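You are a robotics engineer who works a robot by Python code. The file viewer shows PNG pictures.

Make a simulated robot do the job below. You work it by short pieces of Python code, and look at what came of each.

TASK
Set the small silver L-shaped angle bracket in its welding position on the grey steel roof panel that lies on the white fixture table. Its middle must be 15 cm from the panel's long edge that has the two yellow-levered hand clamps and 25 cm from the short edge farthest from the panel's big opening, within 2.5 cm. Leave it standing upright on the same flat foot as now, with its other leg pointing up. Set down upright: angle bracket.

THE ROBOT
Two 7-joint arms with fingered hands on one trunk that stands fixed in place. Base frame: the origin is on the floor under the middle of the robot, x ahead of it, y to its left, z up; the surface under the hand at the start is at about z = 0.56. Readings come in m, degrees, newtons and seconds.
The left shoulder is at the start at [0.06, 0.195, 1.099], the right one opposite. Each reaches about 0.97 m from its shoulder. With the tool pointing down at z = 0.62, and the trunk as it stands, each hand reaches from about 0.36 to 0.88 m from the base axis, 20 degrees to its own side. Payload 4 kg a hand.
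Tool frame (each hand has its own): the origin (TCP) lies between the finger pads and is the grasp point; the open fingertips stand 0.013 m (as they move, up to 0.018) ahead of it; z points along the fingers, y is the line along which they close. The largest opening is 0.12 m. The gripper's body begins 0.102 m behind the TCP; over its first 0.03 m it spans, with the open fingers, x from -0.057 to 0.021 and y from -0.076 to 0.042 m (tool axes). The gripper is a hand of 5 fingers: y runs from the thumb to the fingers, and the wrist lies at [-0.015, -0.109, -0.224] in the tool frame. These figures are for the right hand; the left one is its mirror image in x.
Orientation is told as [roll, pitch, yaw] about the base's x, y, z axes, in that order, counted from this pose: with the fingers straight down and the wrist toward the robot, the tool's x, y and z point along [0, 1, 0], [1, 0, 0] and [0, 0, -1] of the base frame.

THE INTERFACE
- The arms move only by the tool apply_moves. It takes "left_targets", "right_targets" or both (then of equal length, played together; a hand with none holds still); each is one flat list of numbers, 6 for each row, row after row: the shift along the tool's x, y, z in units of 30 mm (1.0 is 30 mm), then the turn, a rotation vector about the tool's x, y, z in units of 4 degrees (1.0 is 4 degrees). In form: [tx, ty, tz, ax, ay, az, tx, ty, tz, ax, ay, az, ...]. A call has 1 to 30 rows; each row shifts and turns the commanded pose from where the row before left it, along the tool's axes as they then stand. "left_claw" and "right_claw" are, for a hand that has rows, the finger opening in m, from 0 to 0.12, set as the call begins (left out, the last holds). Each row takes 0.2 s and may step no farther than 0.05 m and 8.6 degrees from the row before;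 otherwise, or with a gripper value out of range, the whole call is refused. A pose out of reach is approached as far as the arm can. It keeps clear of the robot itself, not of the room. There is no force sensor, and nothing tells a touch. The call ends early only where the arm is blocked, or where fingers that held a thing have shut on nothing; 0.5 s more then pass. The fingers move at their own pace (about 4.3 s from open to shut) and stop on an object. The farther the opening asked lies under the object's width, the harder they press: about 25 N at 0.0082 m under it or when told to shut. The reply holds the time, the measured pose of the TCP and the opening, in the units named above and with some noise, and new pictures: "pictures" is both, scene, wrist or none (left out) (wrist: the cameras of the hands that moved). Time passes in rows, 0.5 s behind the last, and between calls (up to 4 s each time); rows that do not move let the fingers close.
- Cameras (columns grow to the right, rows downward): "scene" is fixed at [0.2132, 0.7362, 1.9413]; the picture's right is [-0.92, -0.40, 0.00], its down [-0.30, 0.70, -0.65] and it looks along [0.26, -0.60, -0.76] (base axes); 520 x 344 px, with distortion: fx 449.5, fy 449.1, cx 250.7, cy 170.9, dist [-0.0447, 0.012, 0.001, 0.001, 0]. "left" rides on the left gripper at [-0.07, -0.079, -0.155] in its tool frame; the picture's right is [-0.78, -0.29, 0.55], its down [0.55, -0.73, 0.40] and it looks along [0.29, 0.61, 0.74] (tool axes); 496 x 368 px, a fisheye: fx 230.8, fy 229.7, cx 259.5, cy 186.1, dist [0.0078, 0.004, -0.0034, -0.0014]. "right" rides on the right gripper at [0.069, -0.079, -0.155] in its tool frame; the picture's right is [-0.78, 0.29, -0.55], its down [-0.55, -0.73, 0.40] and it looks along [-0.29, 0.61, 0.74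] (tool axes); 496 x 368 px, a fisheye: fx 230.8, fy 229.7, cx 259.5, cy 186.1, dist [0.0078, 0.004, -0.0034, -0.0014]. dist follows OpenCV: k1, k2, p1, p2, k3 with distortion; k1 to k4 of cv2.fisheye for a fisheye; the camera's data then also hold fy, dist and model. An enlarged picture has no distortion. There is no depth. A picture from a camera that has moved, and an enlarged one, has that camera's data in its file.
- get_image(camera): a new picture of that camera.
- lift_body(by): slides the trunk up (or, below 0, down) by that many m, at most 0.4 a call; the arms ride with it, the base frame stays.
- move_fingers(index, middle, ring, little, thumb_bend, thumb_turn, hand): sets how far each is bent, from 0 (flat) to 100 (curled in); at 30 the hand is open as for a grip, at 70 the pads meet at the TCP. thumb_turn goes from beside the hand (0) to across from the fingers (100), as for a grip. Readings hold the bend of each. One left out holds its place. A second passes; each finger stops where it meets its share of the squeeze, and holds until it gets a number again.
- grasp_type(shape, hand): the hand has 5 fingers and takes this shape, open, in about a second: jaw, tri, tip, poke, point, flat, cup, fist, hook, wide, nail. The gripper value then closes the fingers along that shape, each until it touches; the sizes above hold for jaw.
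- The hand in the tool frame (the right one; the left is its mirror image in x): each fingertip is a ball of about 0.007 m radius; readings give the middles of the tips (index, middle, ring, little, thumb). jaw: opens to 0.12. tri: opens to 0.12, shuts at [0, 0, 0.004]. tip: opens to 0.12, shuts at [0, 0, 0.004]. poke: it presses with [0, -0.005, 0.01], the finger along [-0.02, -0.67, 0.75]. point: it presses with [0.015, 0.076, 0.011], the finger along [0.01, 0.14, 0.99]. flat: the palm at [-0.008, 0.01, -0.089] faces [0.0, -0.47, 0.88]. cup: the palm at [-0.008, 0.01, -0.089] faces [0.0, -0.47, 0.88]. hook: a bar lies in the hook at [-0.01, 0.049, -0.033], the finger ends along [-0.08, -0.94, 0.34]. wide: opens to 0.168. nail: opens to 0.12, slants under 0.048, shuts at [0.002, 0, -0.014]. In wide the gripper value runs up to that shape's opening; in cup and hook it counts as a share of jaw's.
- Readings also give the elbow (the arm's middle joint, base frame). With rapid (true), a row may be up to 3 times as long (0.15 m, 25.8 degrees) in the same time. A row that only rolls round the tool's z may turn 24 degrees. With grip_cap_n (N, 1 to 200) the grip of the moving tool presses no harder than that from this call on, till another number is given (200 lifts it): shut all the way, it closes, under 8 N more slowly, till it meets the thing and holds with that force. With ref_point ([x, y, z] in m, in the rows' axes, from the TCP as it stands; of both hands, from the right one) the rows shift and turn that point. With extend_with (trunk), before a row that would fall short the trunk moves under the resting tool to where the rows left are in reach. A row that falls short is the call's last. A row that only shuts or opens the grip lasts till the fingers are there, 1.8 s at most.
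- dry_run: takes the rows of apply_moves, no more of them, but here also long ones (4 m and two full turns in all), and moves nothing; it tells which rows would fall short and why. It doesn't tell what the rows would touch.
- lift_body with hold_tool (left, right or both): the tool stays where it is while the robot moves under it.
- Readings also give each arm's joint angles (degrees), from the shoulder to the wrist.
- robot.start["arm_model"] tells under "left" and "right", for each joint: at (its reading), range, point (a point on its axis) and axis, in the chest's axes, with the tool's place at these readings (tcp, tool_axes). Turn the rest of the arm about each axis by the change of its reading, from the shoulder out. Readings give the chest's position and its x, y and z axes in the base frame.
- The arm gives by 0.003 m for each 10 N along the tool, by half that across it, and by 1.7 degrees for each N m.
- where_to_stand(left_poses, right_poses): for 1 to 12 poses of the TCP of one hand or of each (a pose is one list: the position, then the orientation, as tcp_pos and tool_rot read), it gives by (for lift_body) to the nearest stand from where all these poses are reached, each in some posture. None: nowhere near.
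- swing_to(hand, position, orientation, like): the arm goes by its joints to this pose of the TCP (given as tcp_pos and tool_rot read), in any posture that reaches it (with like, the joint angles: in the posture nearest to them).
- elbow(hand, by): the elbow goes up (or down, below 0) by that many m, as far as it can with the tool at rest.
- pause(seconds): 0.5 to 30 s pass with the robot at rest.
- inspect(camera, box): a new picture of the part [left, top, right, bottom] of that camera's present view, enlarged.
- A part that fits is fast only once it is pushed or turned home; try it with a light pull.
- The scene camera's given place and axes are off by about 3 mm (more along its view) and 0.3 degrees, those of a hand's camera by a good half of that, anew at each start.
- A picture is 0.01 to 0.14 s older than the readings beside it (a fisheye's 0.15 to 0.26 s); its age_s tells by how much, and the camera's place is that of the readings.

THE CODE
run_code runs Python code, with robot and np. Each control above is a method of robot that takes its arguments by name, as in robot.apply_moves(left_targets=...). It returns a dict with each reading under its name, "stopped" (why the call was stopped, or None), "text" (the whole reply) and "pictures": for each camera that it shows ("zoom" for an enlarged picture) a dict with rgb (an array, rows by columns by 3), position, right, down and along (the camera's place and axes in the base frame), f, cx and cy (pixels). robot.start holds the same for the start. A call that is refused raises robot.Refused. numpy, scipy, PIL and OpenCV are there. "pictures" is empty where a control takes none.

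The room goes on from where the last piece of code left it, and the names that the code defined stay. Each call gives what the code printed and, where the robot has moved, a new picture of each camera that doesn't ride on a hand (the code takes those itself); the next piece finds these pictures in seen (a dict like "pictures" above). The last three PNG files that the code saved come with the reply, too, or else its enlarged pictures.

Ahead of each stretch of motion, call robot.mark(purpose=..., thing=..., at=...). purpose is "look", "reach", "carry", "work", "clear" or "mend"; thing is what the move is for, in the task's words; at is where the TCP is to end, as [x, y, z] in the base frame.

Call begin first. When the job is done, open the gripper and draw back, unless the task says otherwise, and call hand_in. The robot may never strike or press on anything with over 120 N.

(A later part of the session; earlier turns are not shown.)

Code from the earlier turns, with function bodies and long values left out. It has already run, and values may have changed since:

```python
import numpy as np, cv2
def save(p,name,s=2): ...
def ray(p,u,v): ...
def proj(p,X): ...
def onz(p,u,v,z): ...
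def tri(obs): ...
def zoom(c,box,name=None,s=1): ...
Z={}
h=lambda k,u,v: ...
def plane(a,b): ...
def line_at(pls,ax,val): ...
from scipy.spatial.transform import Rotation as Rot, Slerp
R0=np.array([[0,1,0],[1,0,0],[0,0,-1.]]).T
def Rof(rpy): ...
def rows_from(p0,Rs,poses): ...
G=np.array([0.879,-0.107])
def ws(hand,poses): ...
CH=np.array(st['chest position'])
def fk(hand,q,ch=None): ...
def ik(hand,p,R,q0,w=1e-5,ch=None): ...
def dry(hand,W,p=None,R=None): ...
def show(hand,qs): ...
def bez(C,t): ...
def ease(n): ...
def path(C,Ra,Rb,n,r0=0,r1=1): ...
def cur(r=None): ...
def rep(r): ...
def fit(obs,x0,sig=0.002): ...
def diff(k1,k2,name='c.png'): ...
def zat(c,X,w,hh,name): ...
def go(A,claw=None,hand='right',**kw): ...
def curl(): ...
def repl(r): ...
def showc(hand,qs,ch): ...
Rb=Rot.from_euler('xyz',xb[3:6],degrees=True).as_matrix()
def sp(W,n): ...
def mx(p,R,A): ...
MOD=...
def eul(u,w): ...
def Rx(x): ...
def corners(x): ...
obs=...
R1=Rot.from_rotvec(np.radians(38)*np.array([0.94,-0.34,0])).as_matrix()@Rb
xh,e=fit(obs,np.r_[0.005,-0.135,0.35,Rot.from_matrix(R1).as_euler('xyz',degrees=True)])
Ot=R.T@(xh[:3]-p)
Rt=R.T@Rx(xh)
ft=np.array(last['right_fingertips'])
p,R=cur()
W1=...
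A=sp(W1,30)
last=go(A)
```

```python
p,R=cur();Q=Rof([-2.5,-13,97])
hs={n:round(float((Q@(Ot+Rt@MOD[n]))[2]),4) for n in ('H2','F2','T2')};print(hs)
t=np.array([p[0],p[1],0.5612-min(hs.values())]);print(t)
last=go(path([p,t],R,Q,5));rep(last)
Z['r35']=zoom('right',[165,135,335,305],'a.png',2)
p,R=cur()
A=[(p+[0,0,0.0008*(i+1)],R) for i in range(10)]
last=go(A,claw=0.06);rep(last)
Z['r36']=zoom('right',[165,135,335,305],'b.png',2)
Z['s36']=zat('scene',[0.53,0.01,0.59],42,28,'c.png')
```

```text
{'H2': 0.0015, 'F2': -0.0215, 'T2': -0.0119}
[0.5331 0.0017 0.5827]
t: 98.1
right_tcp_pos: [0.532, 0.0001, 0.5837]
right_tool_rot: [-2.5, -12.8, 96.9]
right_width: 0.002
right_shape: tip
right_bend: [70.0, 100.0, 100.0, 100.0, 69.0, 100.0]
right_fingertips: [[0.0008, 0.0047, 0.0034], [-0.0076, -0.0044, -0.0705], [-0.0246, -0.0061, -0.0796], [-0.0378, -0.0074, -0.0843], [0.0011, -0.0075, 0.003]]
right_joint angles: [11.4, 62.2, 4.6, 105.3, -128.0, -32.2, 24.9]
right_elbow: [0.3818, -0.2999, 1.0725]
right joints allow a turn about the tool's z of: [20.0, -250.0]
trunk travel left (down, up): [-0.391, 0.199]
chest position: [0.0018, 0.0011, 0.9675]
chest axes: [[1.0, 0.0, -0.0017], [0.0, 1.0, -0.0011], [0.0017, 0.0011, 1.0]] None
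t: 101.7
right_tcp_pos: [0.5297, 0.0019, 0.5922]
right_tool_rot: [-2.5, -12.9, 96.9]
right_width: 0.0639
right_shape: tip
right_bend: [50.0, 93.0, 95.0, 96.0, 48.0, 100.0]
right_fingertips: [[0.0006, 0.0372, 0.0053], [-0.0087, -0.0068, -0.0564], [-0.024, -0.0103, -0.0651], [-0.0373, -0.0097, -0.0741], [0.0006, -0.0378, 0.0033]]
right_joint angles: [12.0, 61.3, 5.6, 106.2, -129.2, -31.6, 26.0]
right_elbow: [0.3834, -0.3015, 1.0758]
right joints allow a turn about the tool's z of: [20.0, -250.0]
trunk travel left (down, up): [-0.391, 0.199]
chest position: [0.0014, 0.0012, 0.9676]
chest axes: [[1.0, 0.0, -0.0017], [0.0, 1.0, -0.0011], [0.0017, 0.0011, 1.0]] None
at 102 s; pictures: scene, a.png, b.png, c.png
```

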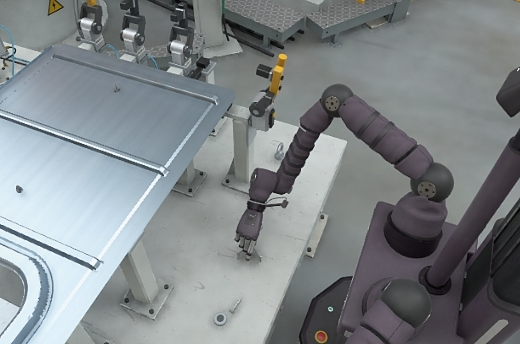

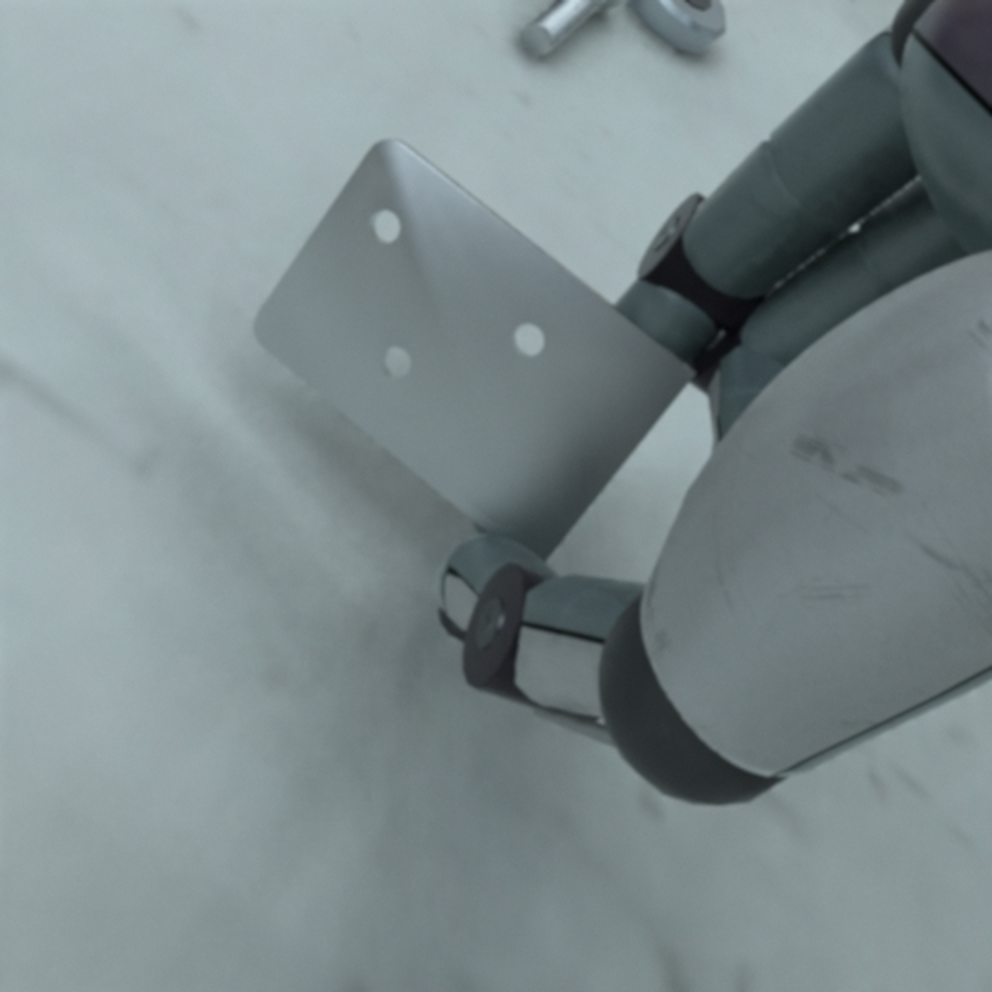

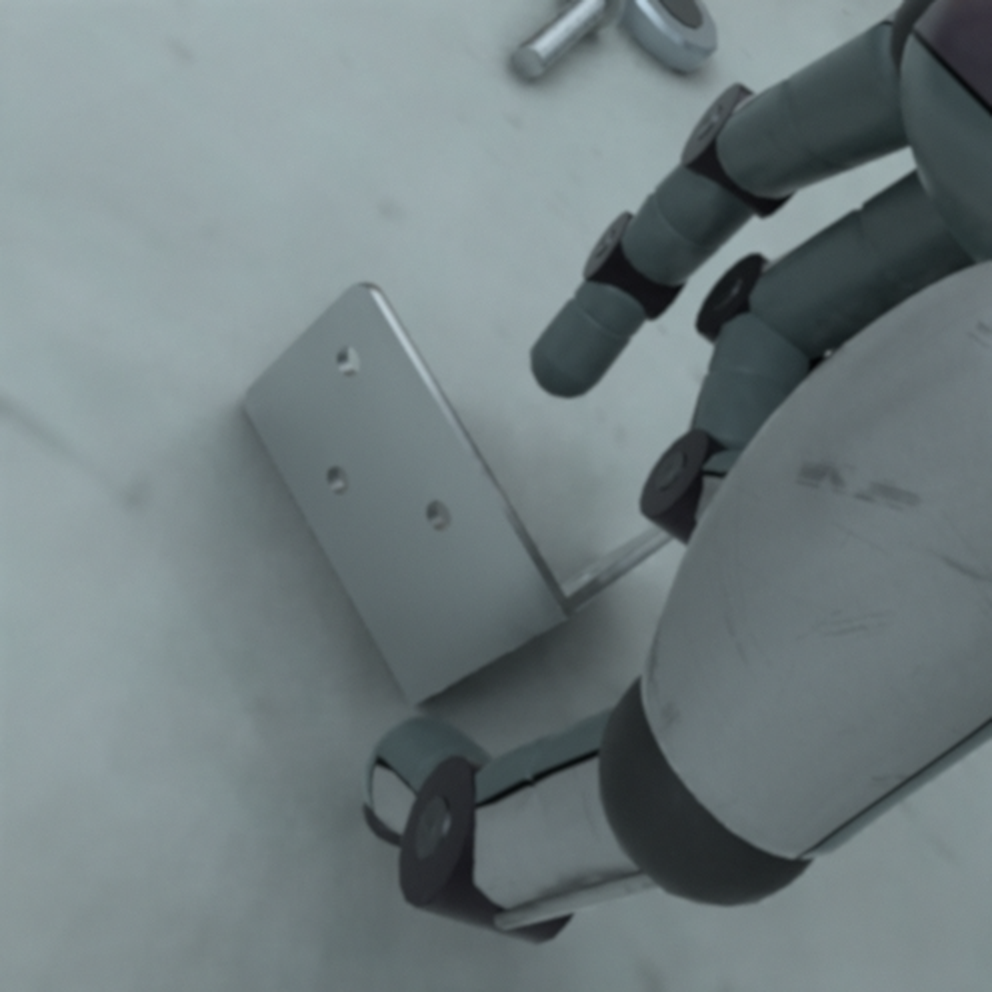

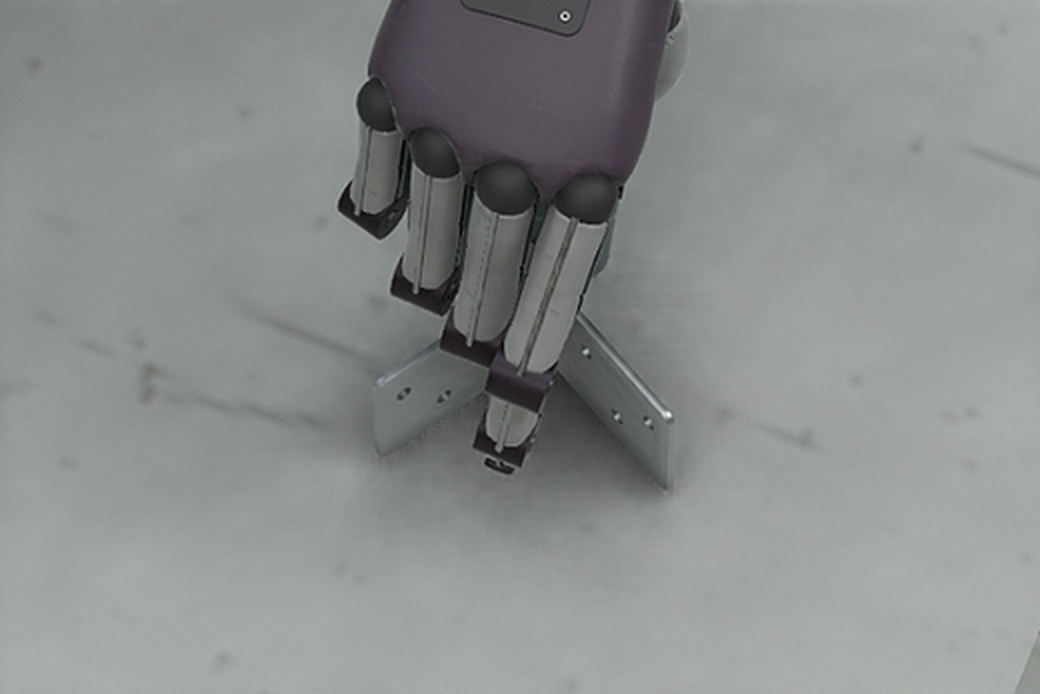

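```python
obs=[('r36','Au',346,361),('r36','Bu',438,515),('r36','Cu',336,480),('r36','H1',568,614),('r36','H2',417,707),('r36','T1',370,280),('r36','T2',240,400),
('s36','Ai',647,422),('s36','Bi',586,352),('s36','Ci',616,417),('s36','A',404,394),('s36','C',444,397),('s36','F1',376,382),('s36','F2',378,458),('s36','T1',672,415),('s36','T2',670,492)]
xs,e=fit(obs,np.r_[0.53,-0.02,0.581,eul([0.64,0.77,0],[-0.77,0.64,0])]);print(xs,e);print(Rx(xs).T);print(corners(xs))
p,R=cur();ft=np.array(last['right_fingertips']);print('tips in bracket frame',Rx(xs).T@(p+R@ft[0]-xs[:3]),Rx(xs).T@(p+R@ft[4]-xs[:3]))
psi=np.degrees(np.arctan2(Rx(xs)[1,0],Rx(xs)[0,0]));print(psi)
g=xs[:3]+Rx(xs)@[0.0012,-0.004,0.040];print(g)
qn=np.array(last['right_joint angles']);q=qn.copy();qs=[]
W=[(p+[0,0,0.13],last['right_tool_rot']),(g+[0,0,0.05],[-50,0,psi]),(g,[-50,0,psi]),(g+[0,0,0.03],[-50,0,psi]),(g+[0.02,0,0.07],[40,0,30]),([0.58,-0.02,0.97],[40,0,0]),([0.7,-0.04,1.07],[40,0,-25]),([0.86,-0.09,1.0],[40,0,-45])]
for a,Q in sp(W,40):
    q,e=ik('right',a,Q,q);qs.append(q)
showc('right',qs[1::2],CH)
```

```text
[  0.5353  -0.0127   0.5839 -89.9998  -1.2112  61.5489  -0.0001   0.0006
   0.0001   0.0009  -0.0051  -0.0013] 0.9935761400391556
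[[ 0.4763  0.879   0.0211]
 [ 0.0101  0.0186 -0.9998]
 [-0.8792  0.4764  0.    ]]
{'H1': [0.5351, -0.013, 0.6039], 'H2': [0.5355, -0.0123, 0.5639], 'F1': [0.5619, 0.039, 0.6047], 'F2': [0.5623, 0.0397, 0.5657], 'T1': [0.4842, 0.0159, 0.6035], 'T2': [0.4846, 0.0166, 0.5645]}
tips in bracket frame [ 0.0407 -0.0105  0.0338] [-0.0196  0.003  -0.0087]
61.54892992555141
[0.5006 0.0074 0.588 ]
[  37.   68.   32.  118. -135.    1.   18.] tcp [0.524 0.003 0.721] wr [ 0.493 -0.144  0.92 ] el [ 0.344 -0.404  1.13 ] [-12. -10.  90.]
[  64.  105.   50.  128. -164.   48.    4.] tcp [0.514 0.005 0.71 ] wr [ 0.393 -0.1    0.901] el [ 0.234 -0.426  0.895] [-29.  -6.  77.]
[  67.  118.   54.  126. -164.   61.  -11.] tcp [ 0.518 -0.002  0.691] wr [ 0.396 -0.078  0.895] el [ 0.204 -0.38   0.834] [-30.   1.  75.]
[ -68.  100.  -42.  121. -164.   60.  162.] tcp [0.5   0.008 0.643] wr [ 0.304 -0.009  0.795] el [0.211 0.125 1.12 ] [-51.  -0.  61.]
[ -66.  105.  -41.  117. -163.   60.  162.] tcp [0.501 0.007 0.609] wr [ 0.307 -0.011  0.764] el [0.218 0.122 1.091] [-50.  -0.  62.]
[ -58.   94.  -36.  119. -164.   58.  155.] tcp [0.498 0.011 0.629] wr [0.312 0.003 0.794] el [0.263 0.092 1.143] [-46.  -0.  57.]
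[  46.   99.   42.  118. -164.   58.   42.] tcp [0.508 0.008 0.641] wr [ 0.409 -0.041  0.865] el [ 0.315 -0.383  0.942] [-17.   3.  55.]
[  53.   97.   48.  115. -142.   42.   42.] tcp [0.509 0.007 0.642] wr [ 0.465 -0.101  0.862] el [ 0.292 -0.413  0.945] [ 7. -0. 46.]
[  55.   96.   52.  109. -113.   29.   34.] tcp [0.515 0.007 0.647] wr [ 0.505 -0.159  0.832] el [ 0.282 -0.427  0.95 ] [31. -0. 37.]
[  59.   98.   54.  109. -107.   26.   36.] tcp [0.521 0.007 0.658] wr [ 0.504 -0.181  0.82 ] el [ 0.262 -0.434  0.934] [40.  0. 30.]
[  64.  100.   59.  115. -121.   33.   50.] tcp [0.529 0.005 0.702] wr [ 0.49  -0.181  0.864] el [ 0.239 -0.442  0.92 ] [40.  0. 23.]
[  66.   99.   67.  124. -127.   42.   63.] tcp [ 0.54  -0.001  0.783] wr [ 0.481 -0.181  0.945] el [ 0.235 -0.453  0.932] [40. -0. 17.]
[  63.   94.   77.  129. -126.   51.   76.] tcp [ 0.555 -0.01   0.876] wr [ 0.475 -0.181  1.037] el [ 0.249 -0.462  0.964] [40. -0. 10.]
[  60.   89.   85.  131. -125.   59.   86.] tcp [ 0.574 -0.018  0.954] wr [ 0.472 -0.177  1.116] el [ 0.27  -0.463  1.002] [40. -0.  2.]
[  54.   85.   91.  128. -125.   66.   96.] tcp [ 0.607 -0.025  1.011] wr [ 0.479 -0.165  1.173] el [ 0.295 -0.452  1.036] [40. -0. -7.]
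[  47.   81.   93.  119. -126.   72.  104.] tcp [ 0.663 -0.033  1.059] wr [ 0.511 -0.146  1.221] el [ 0.326 -0.427  1.073] [ 40.  -0. -19.]
[  40.   80.   91.  109. -130.   75.  109.] tcp [ 0.722 -0.045  1.069] wr [ 0.553 -0.13   1.23 ] el [ 0.348 -0.399  1.088] [ 40.   0. -28.]
[  35.   82.   87.   97. -135.   74.  112.] tcp [ 0.784 -0.063  1.052] wr [ 0.604 -0.122  1.213] el [ 0.366 -0.371  1.087] [ 40.   0. -37.]
[  31.   84.   84.   86. -139.   71.  114.] tcp [ 0.835 -0.081  1.021] wr [ 0.65  -0.122  1.182] el [ 0.38  -0.345  1.078] [ 40.   0. -43.]
[  29.   86.   82.   79. -141.   68.  114.] tcp [ 0.86 -0.09  1.  ] wr [ 0.673 -0.123  1.162] el [ 0.386 -0.33   1.072] [ 40.  -0. -45.]
at 102 s; pictures: none, as the robot has not moved
```

```python
robot.mark(purpose='clear',thing='angle bracket',at=(cur()[0]+[0,0,0.13]).tolist())
last=robot.lift_body(by=0.13);rep(last)
Z['s37']=zat('scene',[0.53,0.01,0.59],36,24,'c.png')
qn=np.array(last['right_joint angles'])
tP=np.array([0.488,0.013,0.635])
for s0 in ([-15,75,0,120,-20,-50,-30.],[5,75,15,120,-30,-45,-30.]):
    qP,e=ik('right',tP,Rof([-50,0,61.5]),np.array(s0));print(qP,e)
    showc('right',[qn+(qP-qn)*t for t in np.linspace(0,1,7)],CH)
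```

```text
t: 103.8
right_tcp_pos: [0.5298, 0.0019, 0.7221]
right_tool_rot: [-2.5, -12.8, 96.9]
right_width: 0.0639
right_shape: tip
right_bend: [50.0, 93.0, 95.0, 96.0, 48.0, 100.0]
right_fingertips: [[0.0006, 0.0372, 0.0053], [-0.0087, -0.0068, -0.0564], [-0.024, -0.0103, -0.0651], [-0.0373, -0.0097, -0.0741], [0.0006, -0.0378, 0.0033]]
right_joint angles: [12.3, 61.4, 5.8, 106.2, -129.5, -31.5, 26.1]
right_elbow: [0.3792, -0.3032, 1.2041]
trunk travel left (down, up): [-0.521, 0.069]
chest position: [0.0018, 0.0019, 1.0983]
chest axes: [[1.0, 0.0, -0.0016], [0.0, 1.0, -0.0011], [0.0016, 0.0011, 1.0]] None
[-37.7193  88.5639  -4.4994 113.408   26.1781 -72.4902 -70.1935] 3.476490944964126e-06
[  12.   61.    6.  106. -130.  -32.   26.] tcp [0.528 0.002 0.723] wr [ 0.552 -0.153  0.916] el [ 0.38  -0.303  1.204] [ -3. -13.  97.]
[   4.   66.    4.  107. -104.  -38.   10.] tcp [0.52  0.084 0.728] wr [ 0.539 -0.106  0.888] el [ 0.396 -0.251  1.195] [ -2. -24.  94.]
[ -4.  70.   2. 109. -78. -45.  -6.] tcp [0.52 0.14 0.72] wr [ 0.51  -0.067  0.858] el [ 0.403 -0.196  1.186] [ -4. -30.  87.]
[-13.  75.   1. 110. -52. -52. -22.] tcp [0.524 0.164 0.696] wr [ 0.467 -0.038  0.831] el [ 0.401 -0.14   1.177] [ -9. -31.  80.]
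[-21.  80.  -1. 111. -26. -59. -38.] tcp [0.523 0.149 0.662] wr [ 0.413 -0.019  0.81 ] el [ 0.389 -0.085  1.168] [-19. -26.  74.]
[-29.  84.  -3. 112.   0. -66. -54.] tcp [0.513 0.095 0.635] wr [ 0.354 -0.009  0.797] el [ 0.369 -0.032  1.157] [-33. -15.  68.]
[-38.  89.  -4. 113.  26. -72. -70.] tcp [0.488 0.013 0.635] wr [ 0.294 -0.005  0.79 ] el [0.341 0.016 1.145] [-50.  -0.  62.]
[-24.5089  86.3163   4.4447 114.3906  20.8735 -76.5203 -83.0243] 3.876303562940496e-06
[  12.   61.    6.  106. -130.  -32.   26.] tcp [0.528 0.002 0.723] wr [ 0.552 -0.153  0.916] el [ 0.38  -0.303  1.204] [ -3. -13.  97.]
[   6.   66.    6.  108. -104.  -39.    8.] tcp [0.526 0.081 0.735] wr [ 0.54  -0.114  0.889] el [ 0.394 -0.263  1.193] [ -4. -26.  95.]
[  0.  70.   5. 109. -79. -47. -10.] tcp [0.533 0.135 0.736] wr [ 0.513 -0.08   0.86 ] el [ 0.403 -0.221  1.182] [ -9. -34.  90.]
[ -6.  74.   5. 110. -54. -54. -28.] tcp [0.544 0.158 0.719] wr [ 0.472 -0.052  0.832] el [ 0.406 -0.177  1.171] [-15. -36.  82.]
[-12.  78.   5. 112. -29. -62. -47.] tcp [0.547 0.143 0.686] wr [ 0.419 -0.031  0.81 ] el [ 0.403 -0.134  1.16 ] [-25. -31.  75.]
[-18.  82.   5. 113.  -4. -69. -65.] tcp [0.53  0.092 0.651] wr [ 0.358 -0.016  0.796] el [ 0.395 -0.09   1.148] [-36. -19.  69.]
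[-25.  86.   4. 114.  21. -77. -83.] tcp [0.488 0.013 0.635] wr [ 0.294 -0.005  0.79 ] el [ 0.38  -0.049  1.136] [-50.  -0.  62.]
at 104 s; pictures: scene, c.png
```

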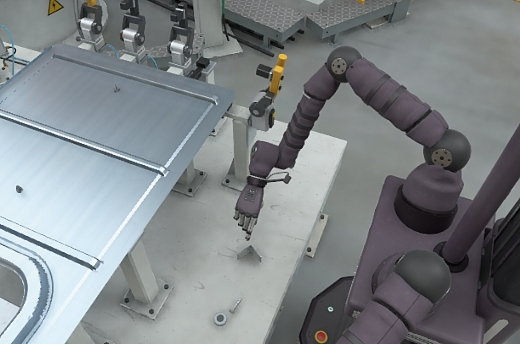

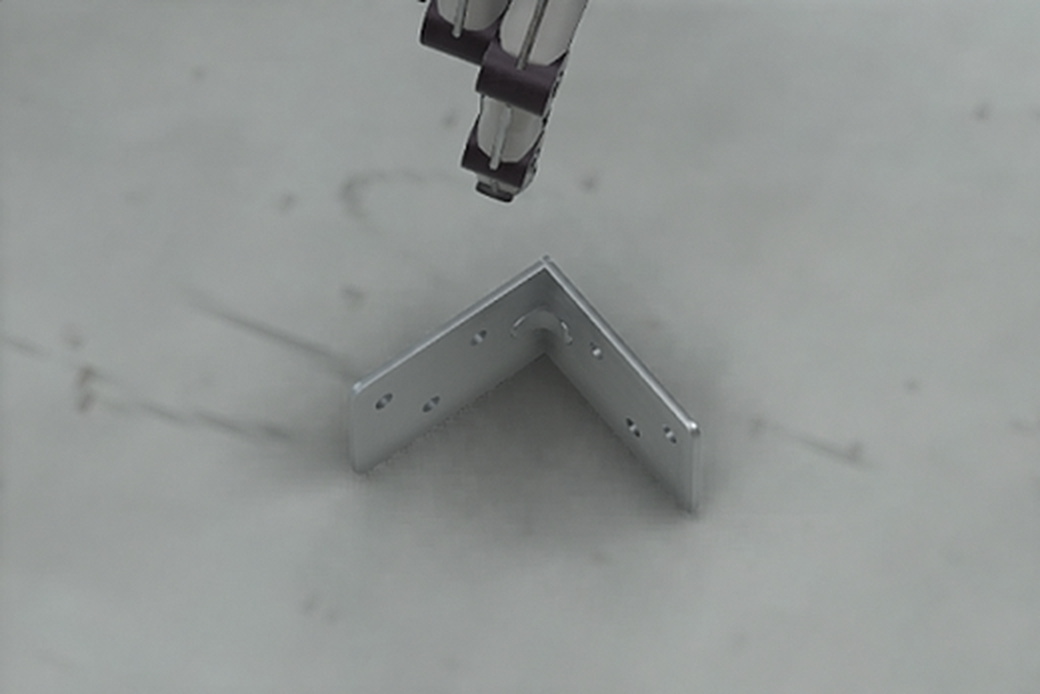

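```python
p,R=cur()
g=np.array([0.5006,0.0085,0.586])
for via in (([0.51,0.02,0.68],[-30,-14,85]),([0.51,0.01,0.68],[-28,-8,82])):
  A=sp([(p,last['right_tool_rot']),via,(tP,[-50,0,61.5])],13)
  for Wc in ([(g+[0,0,0.03],[-50,0,61.5]),(g+[0.01,0,0.045],[-5,0,20]),(g+[0.02,0,0.06],[40,0,0])],
             [(g+[0,0,0.03],[-50,0,61.5]),(g+[0.01,0,0.045],[-5,0,61]),(g+[0.02,0,0.06],[40,0,50])],
             [(g+[0,0,0.03],[-50,0,61.5]),(g+[0.01,0,0.045],[-5,0,40]),(g+[0.02,0,0.06],[40,0,20])]):
    rest=[(g,[-50,0,61.5])]+Wc+[([0.58,-0.02,0.97],[40,0,-10]),([0.7,-0.04,1.07],[40,0,-28]),([0.86,-0.09,0.995],[40,0,-45])]
    print(mx(p,R,A),robot.dry_run(right_targets=rows_from(p,R,A+[(np.array(a),Rof(o)) for a,o in rest]))['text'].split('\n')[0][:200])
```

```text
(np.float64(0.0094), np.float64(6.1)) every row is in reach
(np.float64(0.0094), np.float64(6.1)) every row is in reach
(np.float64(0.0094), np.float64(6.1)) every row is in reach
(np.float64(0.0083), np.float64(5.6)) every row is in reach
(np.float64(0.0083), np.float64(5.6)) every row is in reach
(np.float64(0.0083), np.float64(5.6)) every row is in reach
at 104 s; pictures: scene
```

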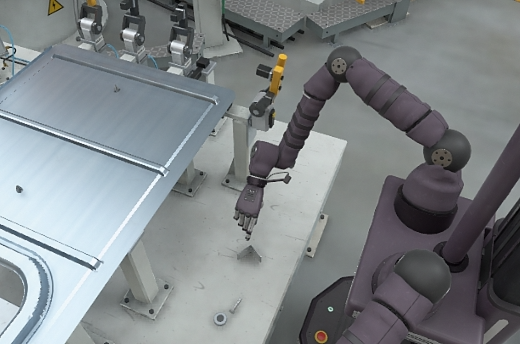

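```python
robot.mark(purpose='reach',thing='angle bracket',at=g.tolist())
last=robot.grasp_type(shape='tri',hand='right')
p,R=cur();tP=np.array([0.490,0.013,0.625])
last=go(sp([(p,last['right_tool_rot']),([0.51,0.01,0.68],[-28,-10,83]),(tP,[-50,0,61.5])],15),claw=0.036,grip_cap_n=8);rep(last)
Z['r38']=zoom('right',[125,165,295,335],'b.png',2)
Z['s38']=zat('scene',[0.51,0.01,0.60],36,24,'c.png')
```

```text
t: 108.8
right_tcp_pos: [0.4899, 0.0125, 0.6268]
right_tool_rot: [-49.9, 0.0, 61.5]
right_width: 0.0356
right_shape: tri
right_bend: [58.0, 58.0, 95.0, 96.0, 58.0, 100.0]
right_fingertips: [[0.0087, 0.0257, 0.0052], [-0.0089, 0.0249, 0.0039], [-0.024, -0.01, -0.0647], [-0.0374, -0.0105, -0.0723], [0.0004, -0.0258, 0.0038]]
right_joint angles: [-19.6, 87.2, 7.0, 113.7, 18.0, -77.7, -87.0]
right_elbow: [0.394, -0.0738, 1.1227]
right joints allow a turn about the tool's z of: [340.0, -140.0]
trunk travel left (down, up): [-0.521, 0.069]
chest position: [0.0011, 0.0016, 1.0992]
chest axes: [[1.0, 0.0, -0.0014], [0.0, 1.0, -0.0018], [0.0014, 0.0018, 1.0]] None
at 109 s; pictures: scene, b.png, c.png
```

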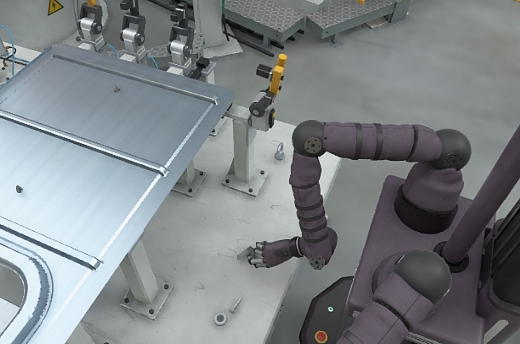

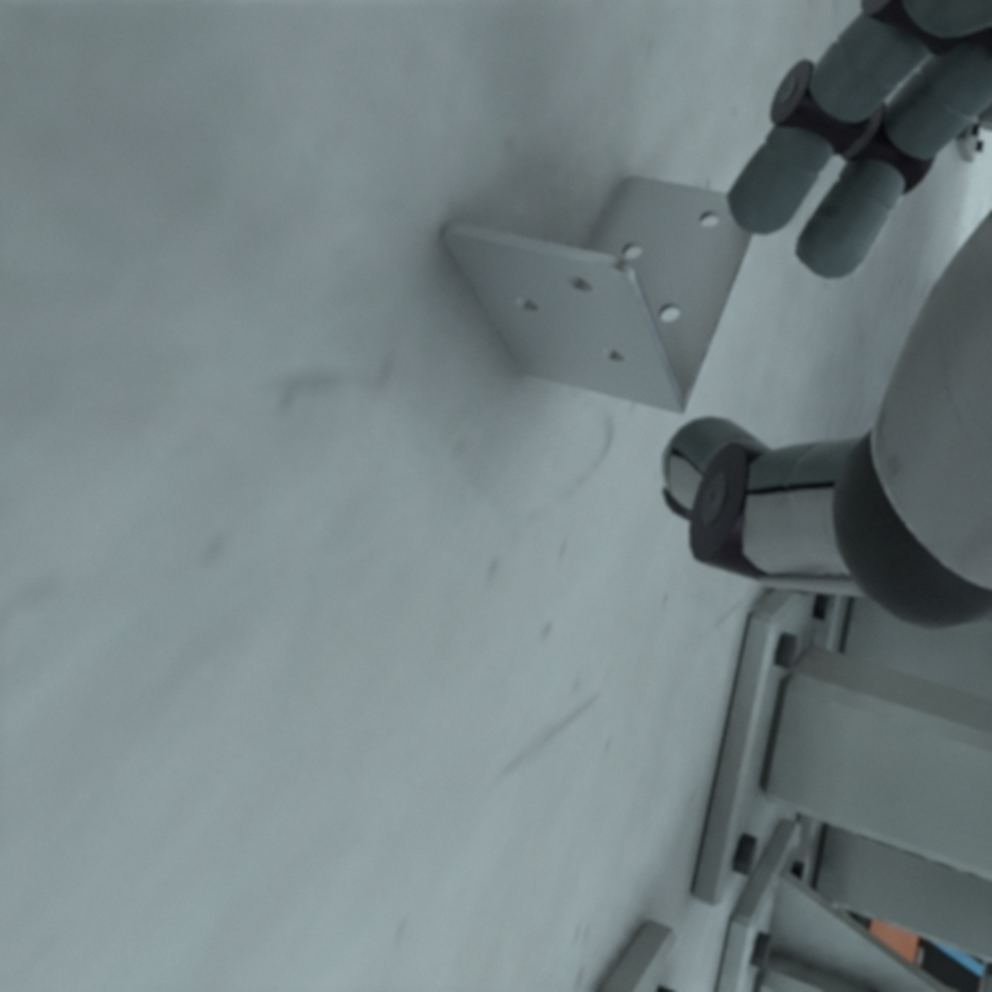

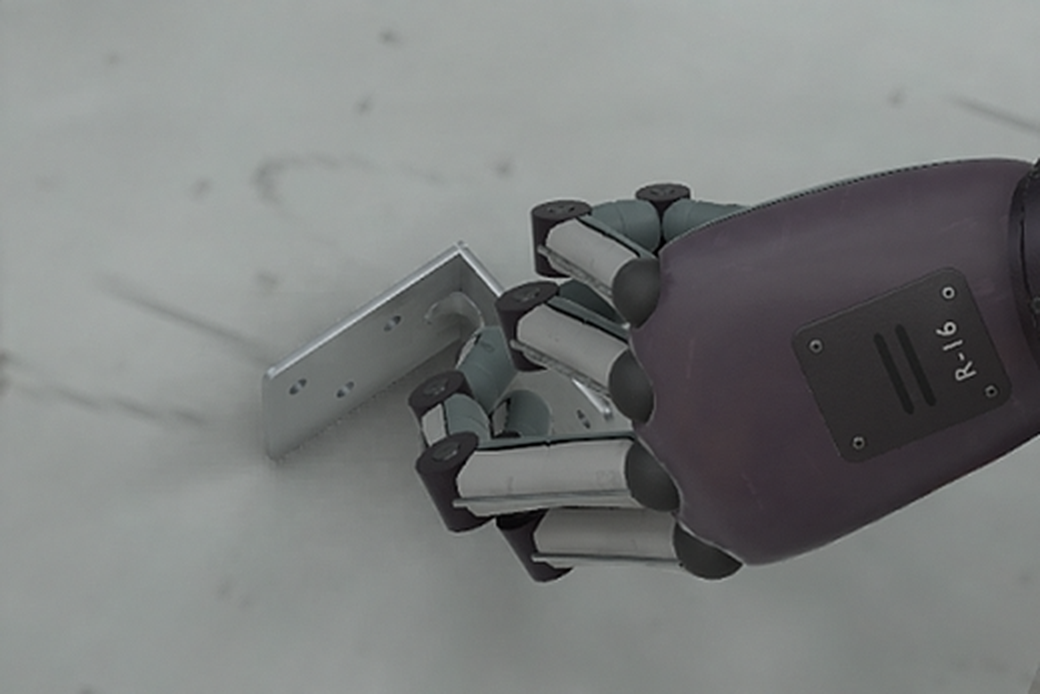

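```python
obs=[('r38','Au',579,284),('r38','Bu',614,356),('r38','Cu',526,304),('r38','H1',684,412),('r38','H2',524,374),('r38','T1',629,261),('r38','T2',439,224),('r38','A',709,218),('r38','B',669,312),('r38','C',631,250),('r38','F2',626,175),
('s37','Ai',669,434),('s37','Bi',596,350),('s37','Ci',632,427),('s37','A',384,402),('s37','B',479,338),('s37','C',431,405),('s37','F1',353,387),('s37','F2',354,476),('s37','T1',699,428),('s37','T2',695,517),('s37','H1',546,256)]
xs2,e=fit(obs,xs[:6]);print(xs2,e);print(Rx(xs2).T);print(corners(xs2))
g=xs2[:3]+Rx(xs2)@[0.0012,-0.004,0.039];print(g)
p,R=cur();ft=np.array(last['right_fingertips']);print([Rx(xs2).T@(g+R@ft[i]-xs2[:3]) for i in (0,1,4)])
```

```text
[  0.5325  -0.0101   0.5821 -89.9213  -0.1714  61.065    0.0001   0.0003
   0.0005  -0.0013  -0.0028  -0.0045] 0.7687354974338857
[[ 0.4838  0.8752  0.003 ]
 [ 0.0002  0.0033 -1.    ]
 [-0.8752  0.4838  0.0014]]
{'H1': [0.5325, -0.0102, 0.6021], 'H2': [0.5325, -0.0101, 0.5621], 'F1': [0.5597, 0.0416, 0.6018], 'F2': [0.5597, 0.0417, 0.5628], 'T1': [0.4818, 0.0192, 0.6017], 'T2': [0.4818, 0.0193, 0.5627]}
[0.4989 0.0098 0.5862]
[array([0.0269, 0.0061, 0.0408]), array([ 0.0262, -0.0082,  0.0305]), array([-0.0246, -0.0013,  0.0362])]
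at 109 s; pictures: none, as the robot has not moved
```

```python
p,R=cur();Q=Rof([-50,0,61.1])
last=go(path([p,g],R,Q,5),claw=0.022);print(last['right_tcp_pos'],last['stopped'])
assert not last['stopped'] and np.linalg.norm(cur()[0]-g)<0.0045
last=robot.apply_moves(right_targets=[0.]*6*6,right_claw=0.0,grip_cap_n=8);rep(last)
Z['r39']=zoom('right',[175,165,325,315],'b.png',2)
Z['s39']=zat('scene',[0.51,0.01,0.60],36,24,'c.png')
```

```text
[0.4995, 0.0086, 0.5845] None
t: 112.7
right_tcp_pos: [0.4996, 0.0085, 0.5843]
right_tool_rot: [-50.2, -0.2, 61.0]
right_width: 0.0
right_shape: tri
right_bend: [70.0, 71.0, 100.0, 100.0, 69.0, 100.0]
right_fingertips: [[0.0094, 0.0038, 0.0049], [-0.0093, 0.0054, 0.0036], [-0.0242, -0.0071, -0.0782], [-0.0383, -0.0078, -0.0835], [-0.0002, -0.0091, 0.0032]]
right_joint angles: [-18.3, 93.3, 5.1, 106.7, 15.7, -76.8, -86.0]
right_elbow: [0.3906, -0.0684, 1.0851]
right joints allow a turn about the tool's z of: [340.0, -150.0]
trunk travel left (down, up): [-0.521, 0.069]
chest position: [0.0012, 0.0016, 1.0992]
chest axes: [[1.0, 0.0, -0.0014], [0.0, 1.0, -0.0018], [0.0014, 0.0018, 1.0]] None
at 113 s; pictures: scene, b.png, c.png
```

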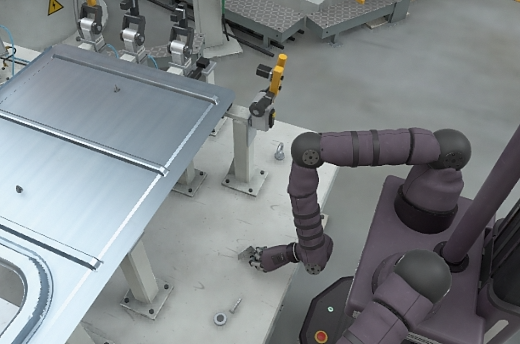

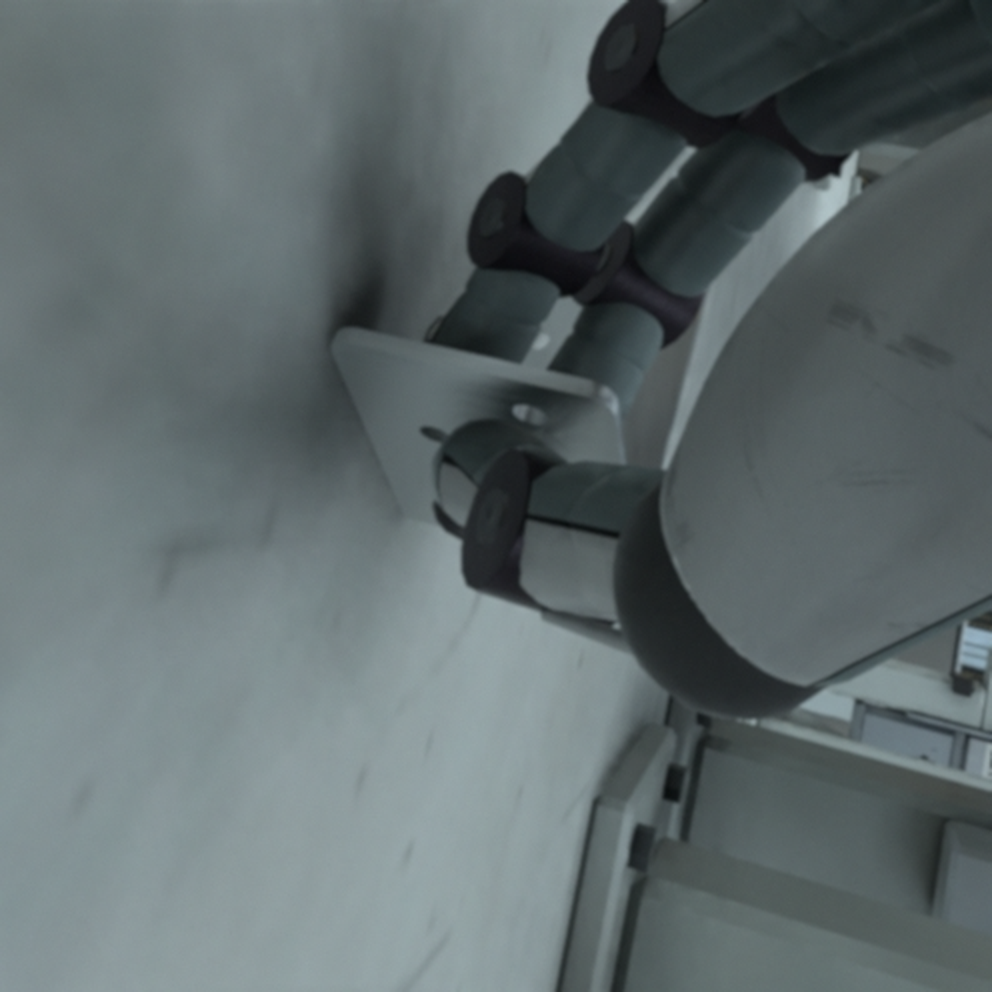

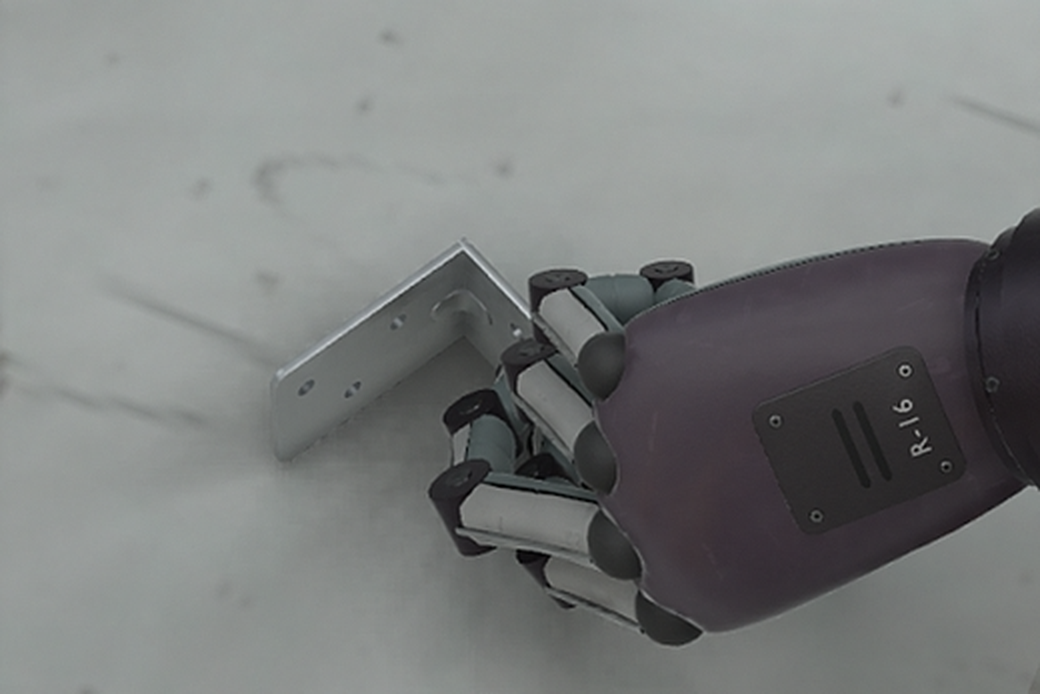

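```python
p,R=cur()
robot.mark(purpose='carry',thing='angle bracket',at=[0.858,-0.092,0.995])
A=sp([(p,last['right_tool_rot']),(p+[0.003,0,0.028],[-44,0,60]),(p+[0.02,0,0.04],[0,0,45]),(p+[0.04,0,0.045],[40,0,25])],21);print(mx(p,R,A))
last=go(A);rep(last)
Z['r40']=zoom('right',[175,165,325,315],'b.png',2);diff('r39','r40','a.png')
Z['s40']=zat('scene',[0.55,0.01,0.615],36,24,'c.png')
```

```text
(np.float64(0.0142), np.float64(5.7))
t: 118.0
right_tcp_pos: [0.5413, 0.0095, 0.6296]
right_tool_rot: [39.9, 0.2, 25.1]
right_width: 0.0
right_shape: tri
right_bend: [70.0, 71.0, 100.0, 100.0, 69.0, 100.0]
right_fingertips: [[0.0094, 0.0038, 0.0049], [-0.0093, 0.0054, 0.0036], [-0.0245, -0.006, -0.0782], [-0.0378, -0.0071, -0.0844], [-0.0002, -0.0091, 0.0032]]
right_joint angles: [32.1, 80.5, 33.1, 90.2, 15.2, 6.1, -57.5]
right_elbow: [0.3702, -0.3613, 1.0714]
right joints allow a turn about the tool's z of: [180.0, -110.0]
trunk travel left (down, up): [-0.521, 0.069]
chest position: [0.0009, -0.0002, 1.1001]
chest axes: [[1.0, 0.0, -0.0017], [0.0, 1.0, -0.0009], [0.0017, 0.0009, 1.0]] None
at 118 s; pictures: scene, b.png, a.png, c.png
```

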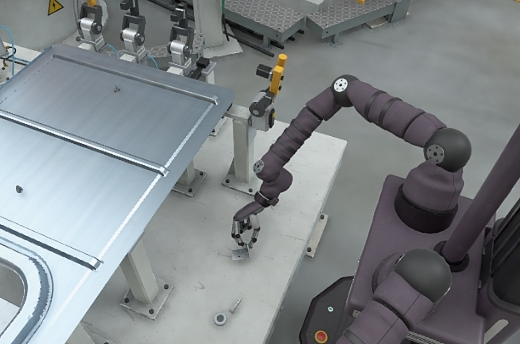

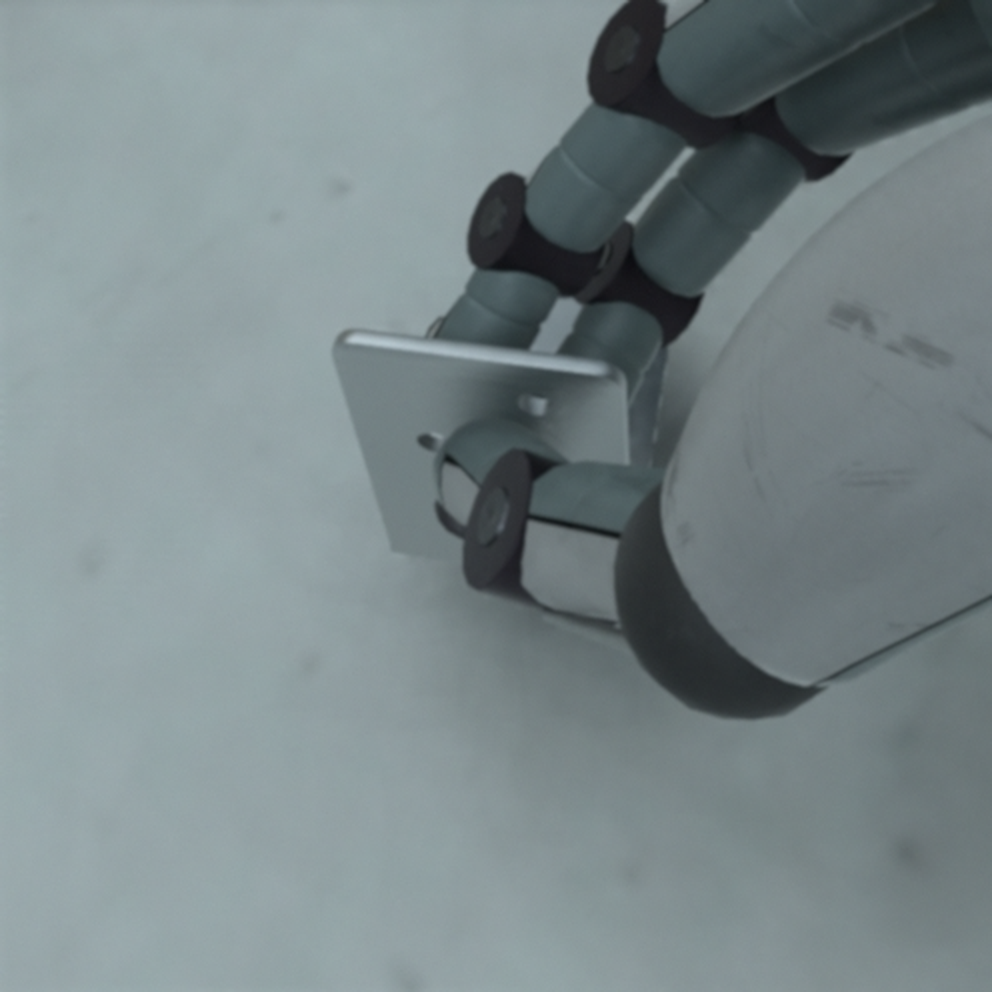

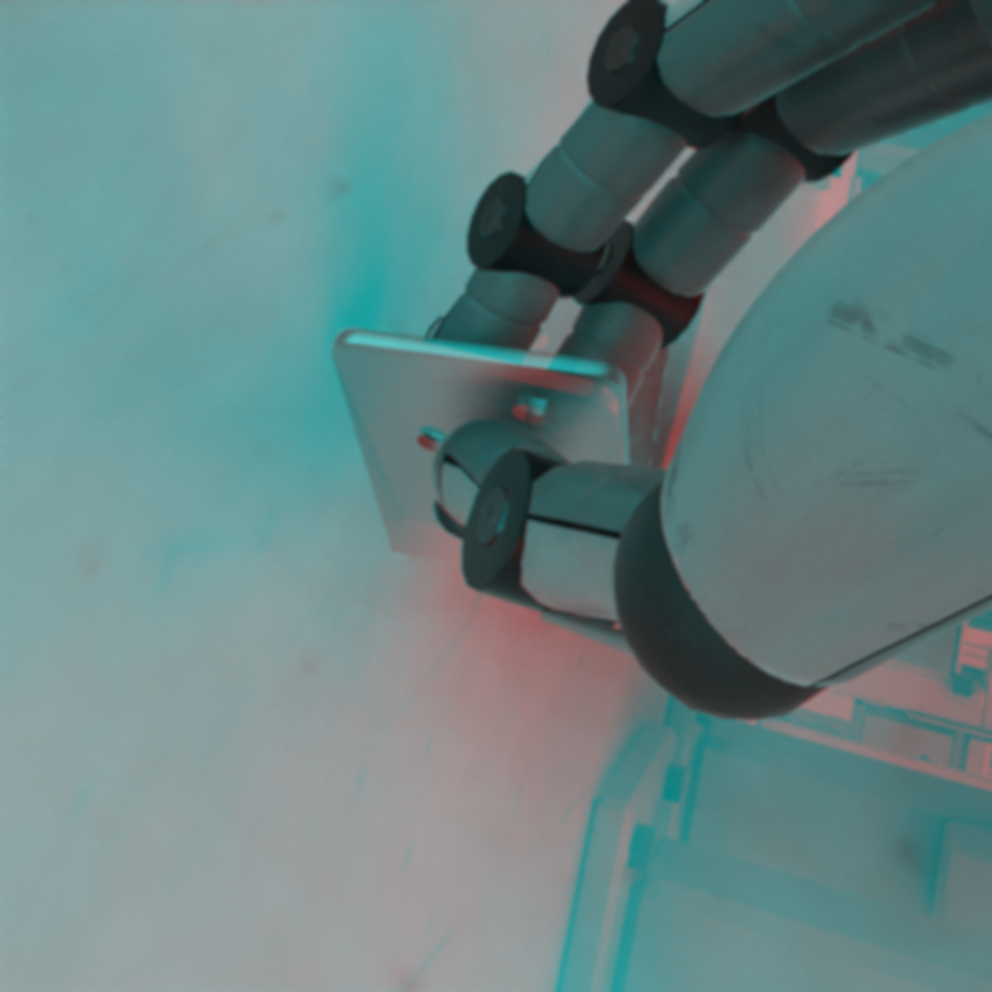

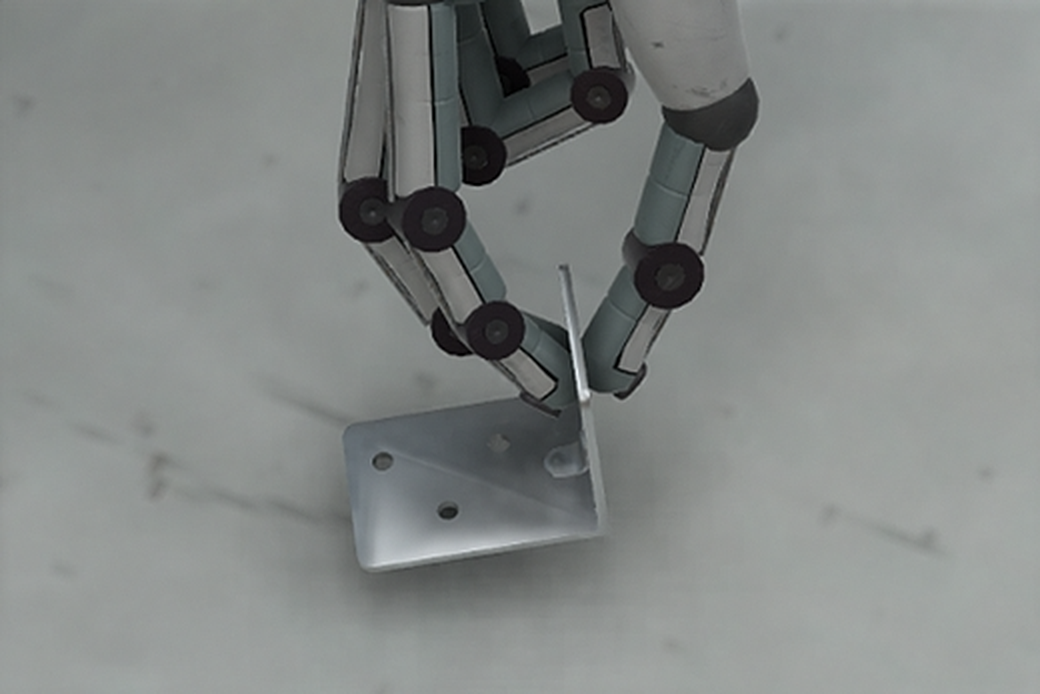

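```python
obs=[('r40','Au',532,405),('r40','Cu',432,442),('r40','H2',391,551),('r40','T1',622,368),('r40','T2',334,333),
('s40','A',382,461),('s40','B',498,442),('s40','C',448,511),('s40','F1',342,425),('s40','F2',361,573),('s40','T1',563,265),('s40','T2',585,396),('s40','H2',607,534)]
xh,e=fit(obs,np.r_[0.538,0.01,0.59,0,5,30]);print(xh,e);print(Rx(xh).T);print(corners(xh))
p,R=cur();Ot=R.T@(xh[:3]-p);Rt=R.T@Rx(xh)
def place(byaw,z,Ot,Rt):
    Rw=Rot.from_euler('z',byaw,degrees=True).as_matrix();Q=Rw@Rt.T
    return np.r_[G,z]-Q@(Ot+Rt@[0.027,0,0]),Q
def rpy(Q): return Rot.from_matrix(Q@R0.T).as_euler('xyz',degrees=True)
for by in (-35,-45,-55):
    t,Q=place(by,0.955+0.025,Ot,Rt);o=rpy(Q)
    W=[(p,last['right_tool_rot']),([0.56,0.035,0.82],[40,0,10]),([0.61,0.03,1.01],[40,o[1]*.5,-12]),([0.72,-0.015,1.07],[o[0],o[1]*.8,o[2]+17]),(t,o)]
    A=sp(W,24);print(t,o,mx(p,R,A),robot.dry_run(right_targets=rows_from(p,R,A+[(t-[0,0,0.027],Q)]))['text'].split('\n')[0][:200],'wrist',t+Q@[-0.015,-0.109,-0.224])
```

```text
[ 0.534   0.0118  0.5873  1.3142  3.2764 32.0811 -0.0003  0.0002 -0.0001
  0.0027 -0.0019  0.0013] 0.8041823476786458
[[ 0.8459  0.5303 -0.0572]
 [-0.5299  0.8478  0.0229]
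 [ 0.0606  0.0109  0.9981]]
{'H1': [0.5446, -0.0052, 0.5869], 'H2': [0.5234, 0.0287, 0.5878], 'F1': [0.5939, 0.0263, 0.5847], 'F2': [0.5733, 0.0594, 0.5856], 'T1': [0.5489, -0.0035, 0.6452], 'T2': [0.5283, 0.0296, 0.6461]}
[ 0.8562 -0.0969  1.0226] [ 38.9921  -3.2113 -41.9197] (np.float64(0.0357), np.float64(3.7)) every row is in reach wrist [ 0.6664 -0.1316  1.1809]
[ 0.8583 -0.0931  1.0226] [ 38.9921  -3.2113 -51.9197] (np.float64(0.0352), np.float64(5.3)) every row is in reach wrist [ 0.6653 -0.0943  1.1809]
[ 0.861  -0.0897  1.0226] [ 38.9921  -3.2113 -61.9197] (np.float64(0.0371), np.float64(7.1)) every row is in reach wrist [ 0.6708 -0.0574  1.1809]
at 118 s; pictures: scene
```

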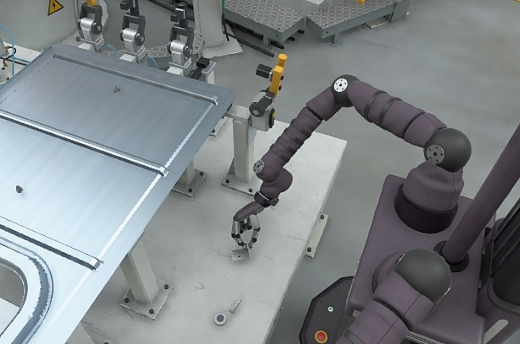

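```python
t,Q=place(-48,0.955+0.025,Ot,Rt);o=rpy(Q)
W=[(p,last['right_tool_rot']),([0.55,0.045,0.82],[40,0,8]),([0.60,0.04,1.01],[40,o[1]*.5,-17]),([0.72,-0.01,1.07],[o[0],o[1]*.8,o[2]+16]),(t,o)]
robot.mark(purpose='carry',thing='angle bracket',at=(t-[0,0,0.025]).tolist())
last=go(sp(W,26));rep(last)
Z['r41']=zoom('right',[175,165,325,315],'b.png',2)
Z['s41']=zat('scene',[0.87,-0.10,1.0],36,24,'c.png')
Z['r42']=zoom('right',[70,40,400,368],'a.png',2)
```

```text
t: 123.9
right_tcp_pos: [0.8568, -0.0931, 1.0221]
right_tool_rot: [38.8, -3.3, -54.8]
right_width: 0.0
right_shape: tri
right_bend: [70.0, 71.0, 100.0, 100.0, 69.0, 100.0]
right_fingertips: [[0.0094, 0.0038, 0.0049], [-0.0093, 0.0054, 0.0036], [-0.0245, -0.006, -0.0782], [-0.0379, -0.0063, -0.0843], [-0.0006, -0.0094, 0.0026]]
right_joint angles: [6.3, 55.4, 34.8, 60.3, 82.5, -49.8, -60.9]
right_elbow: [0.3687, -0.2678, 1.2583]
right joints allow a turn about the tool's z of: [50.0, -140.0]
trunk travel left (down, up): [-0.521, 0.069]
chest position: [0.0026, 0.0009, 1.099]
chest axes: [[1.0, 0.0, -0.002], [0.0, 1.0, -0.0011], [0.002, 0.0011, 1.0]] None
at 124 s; pictures: scene, b.png, c.png, a.png
```

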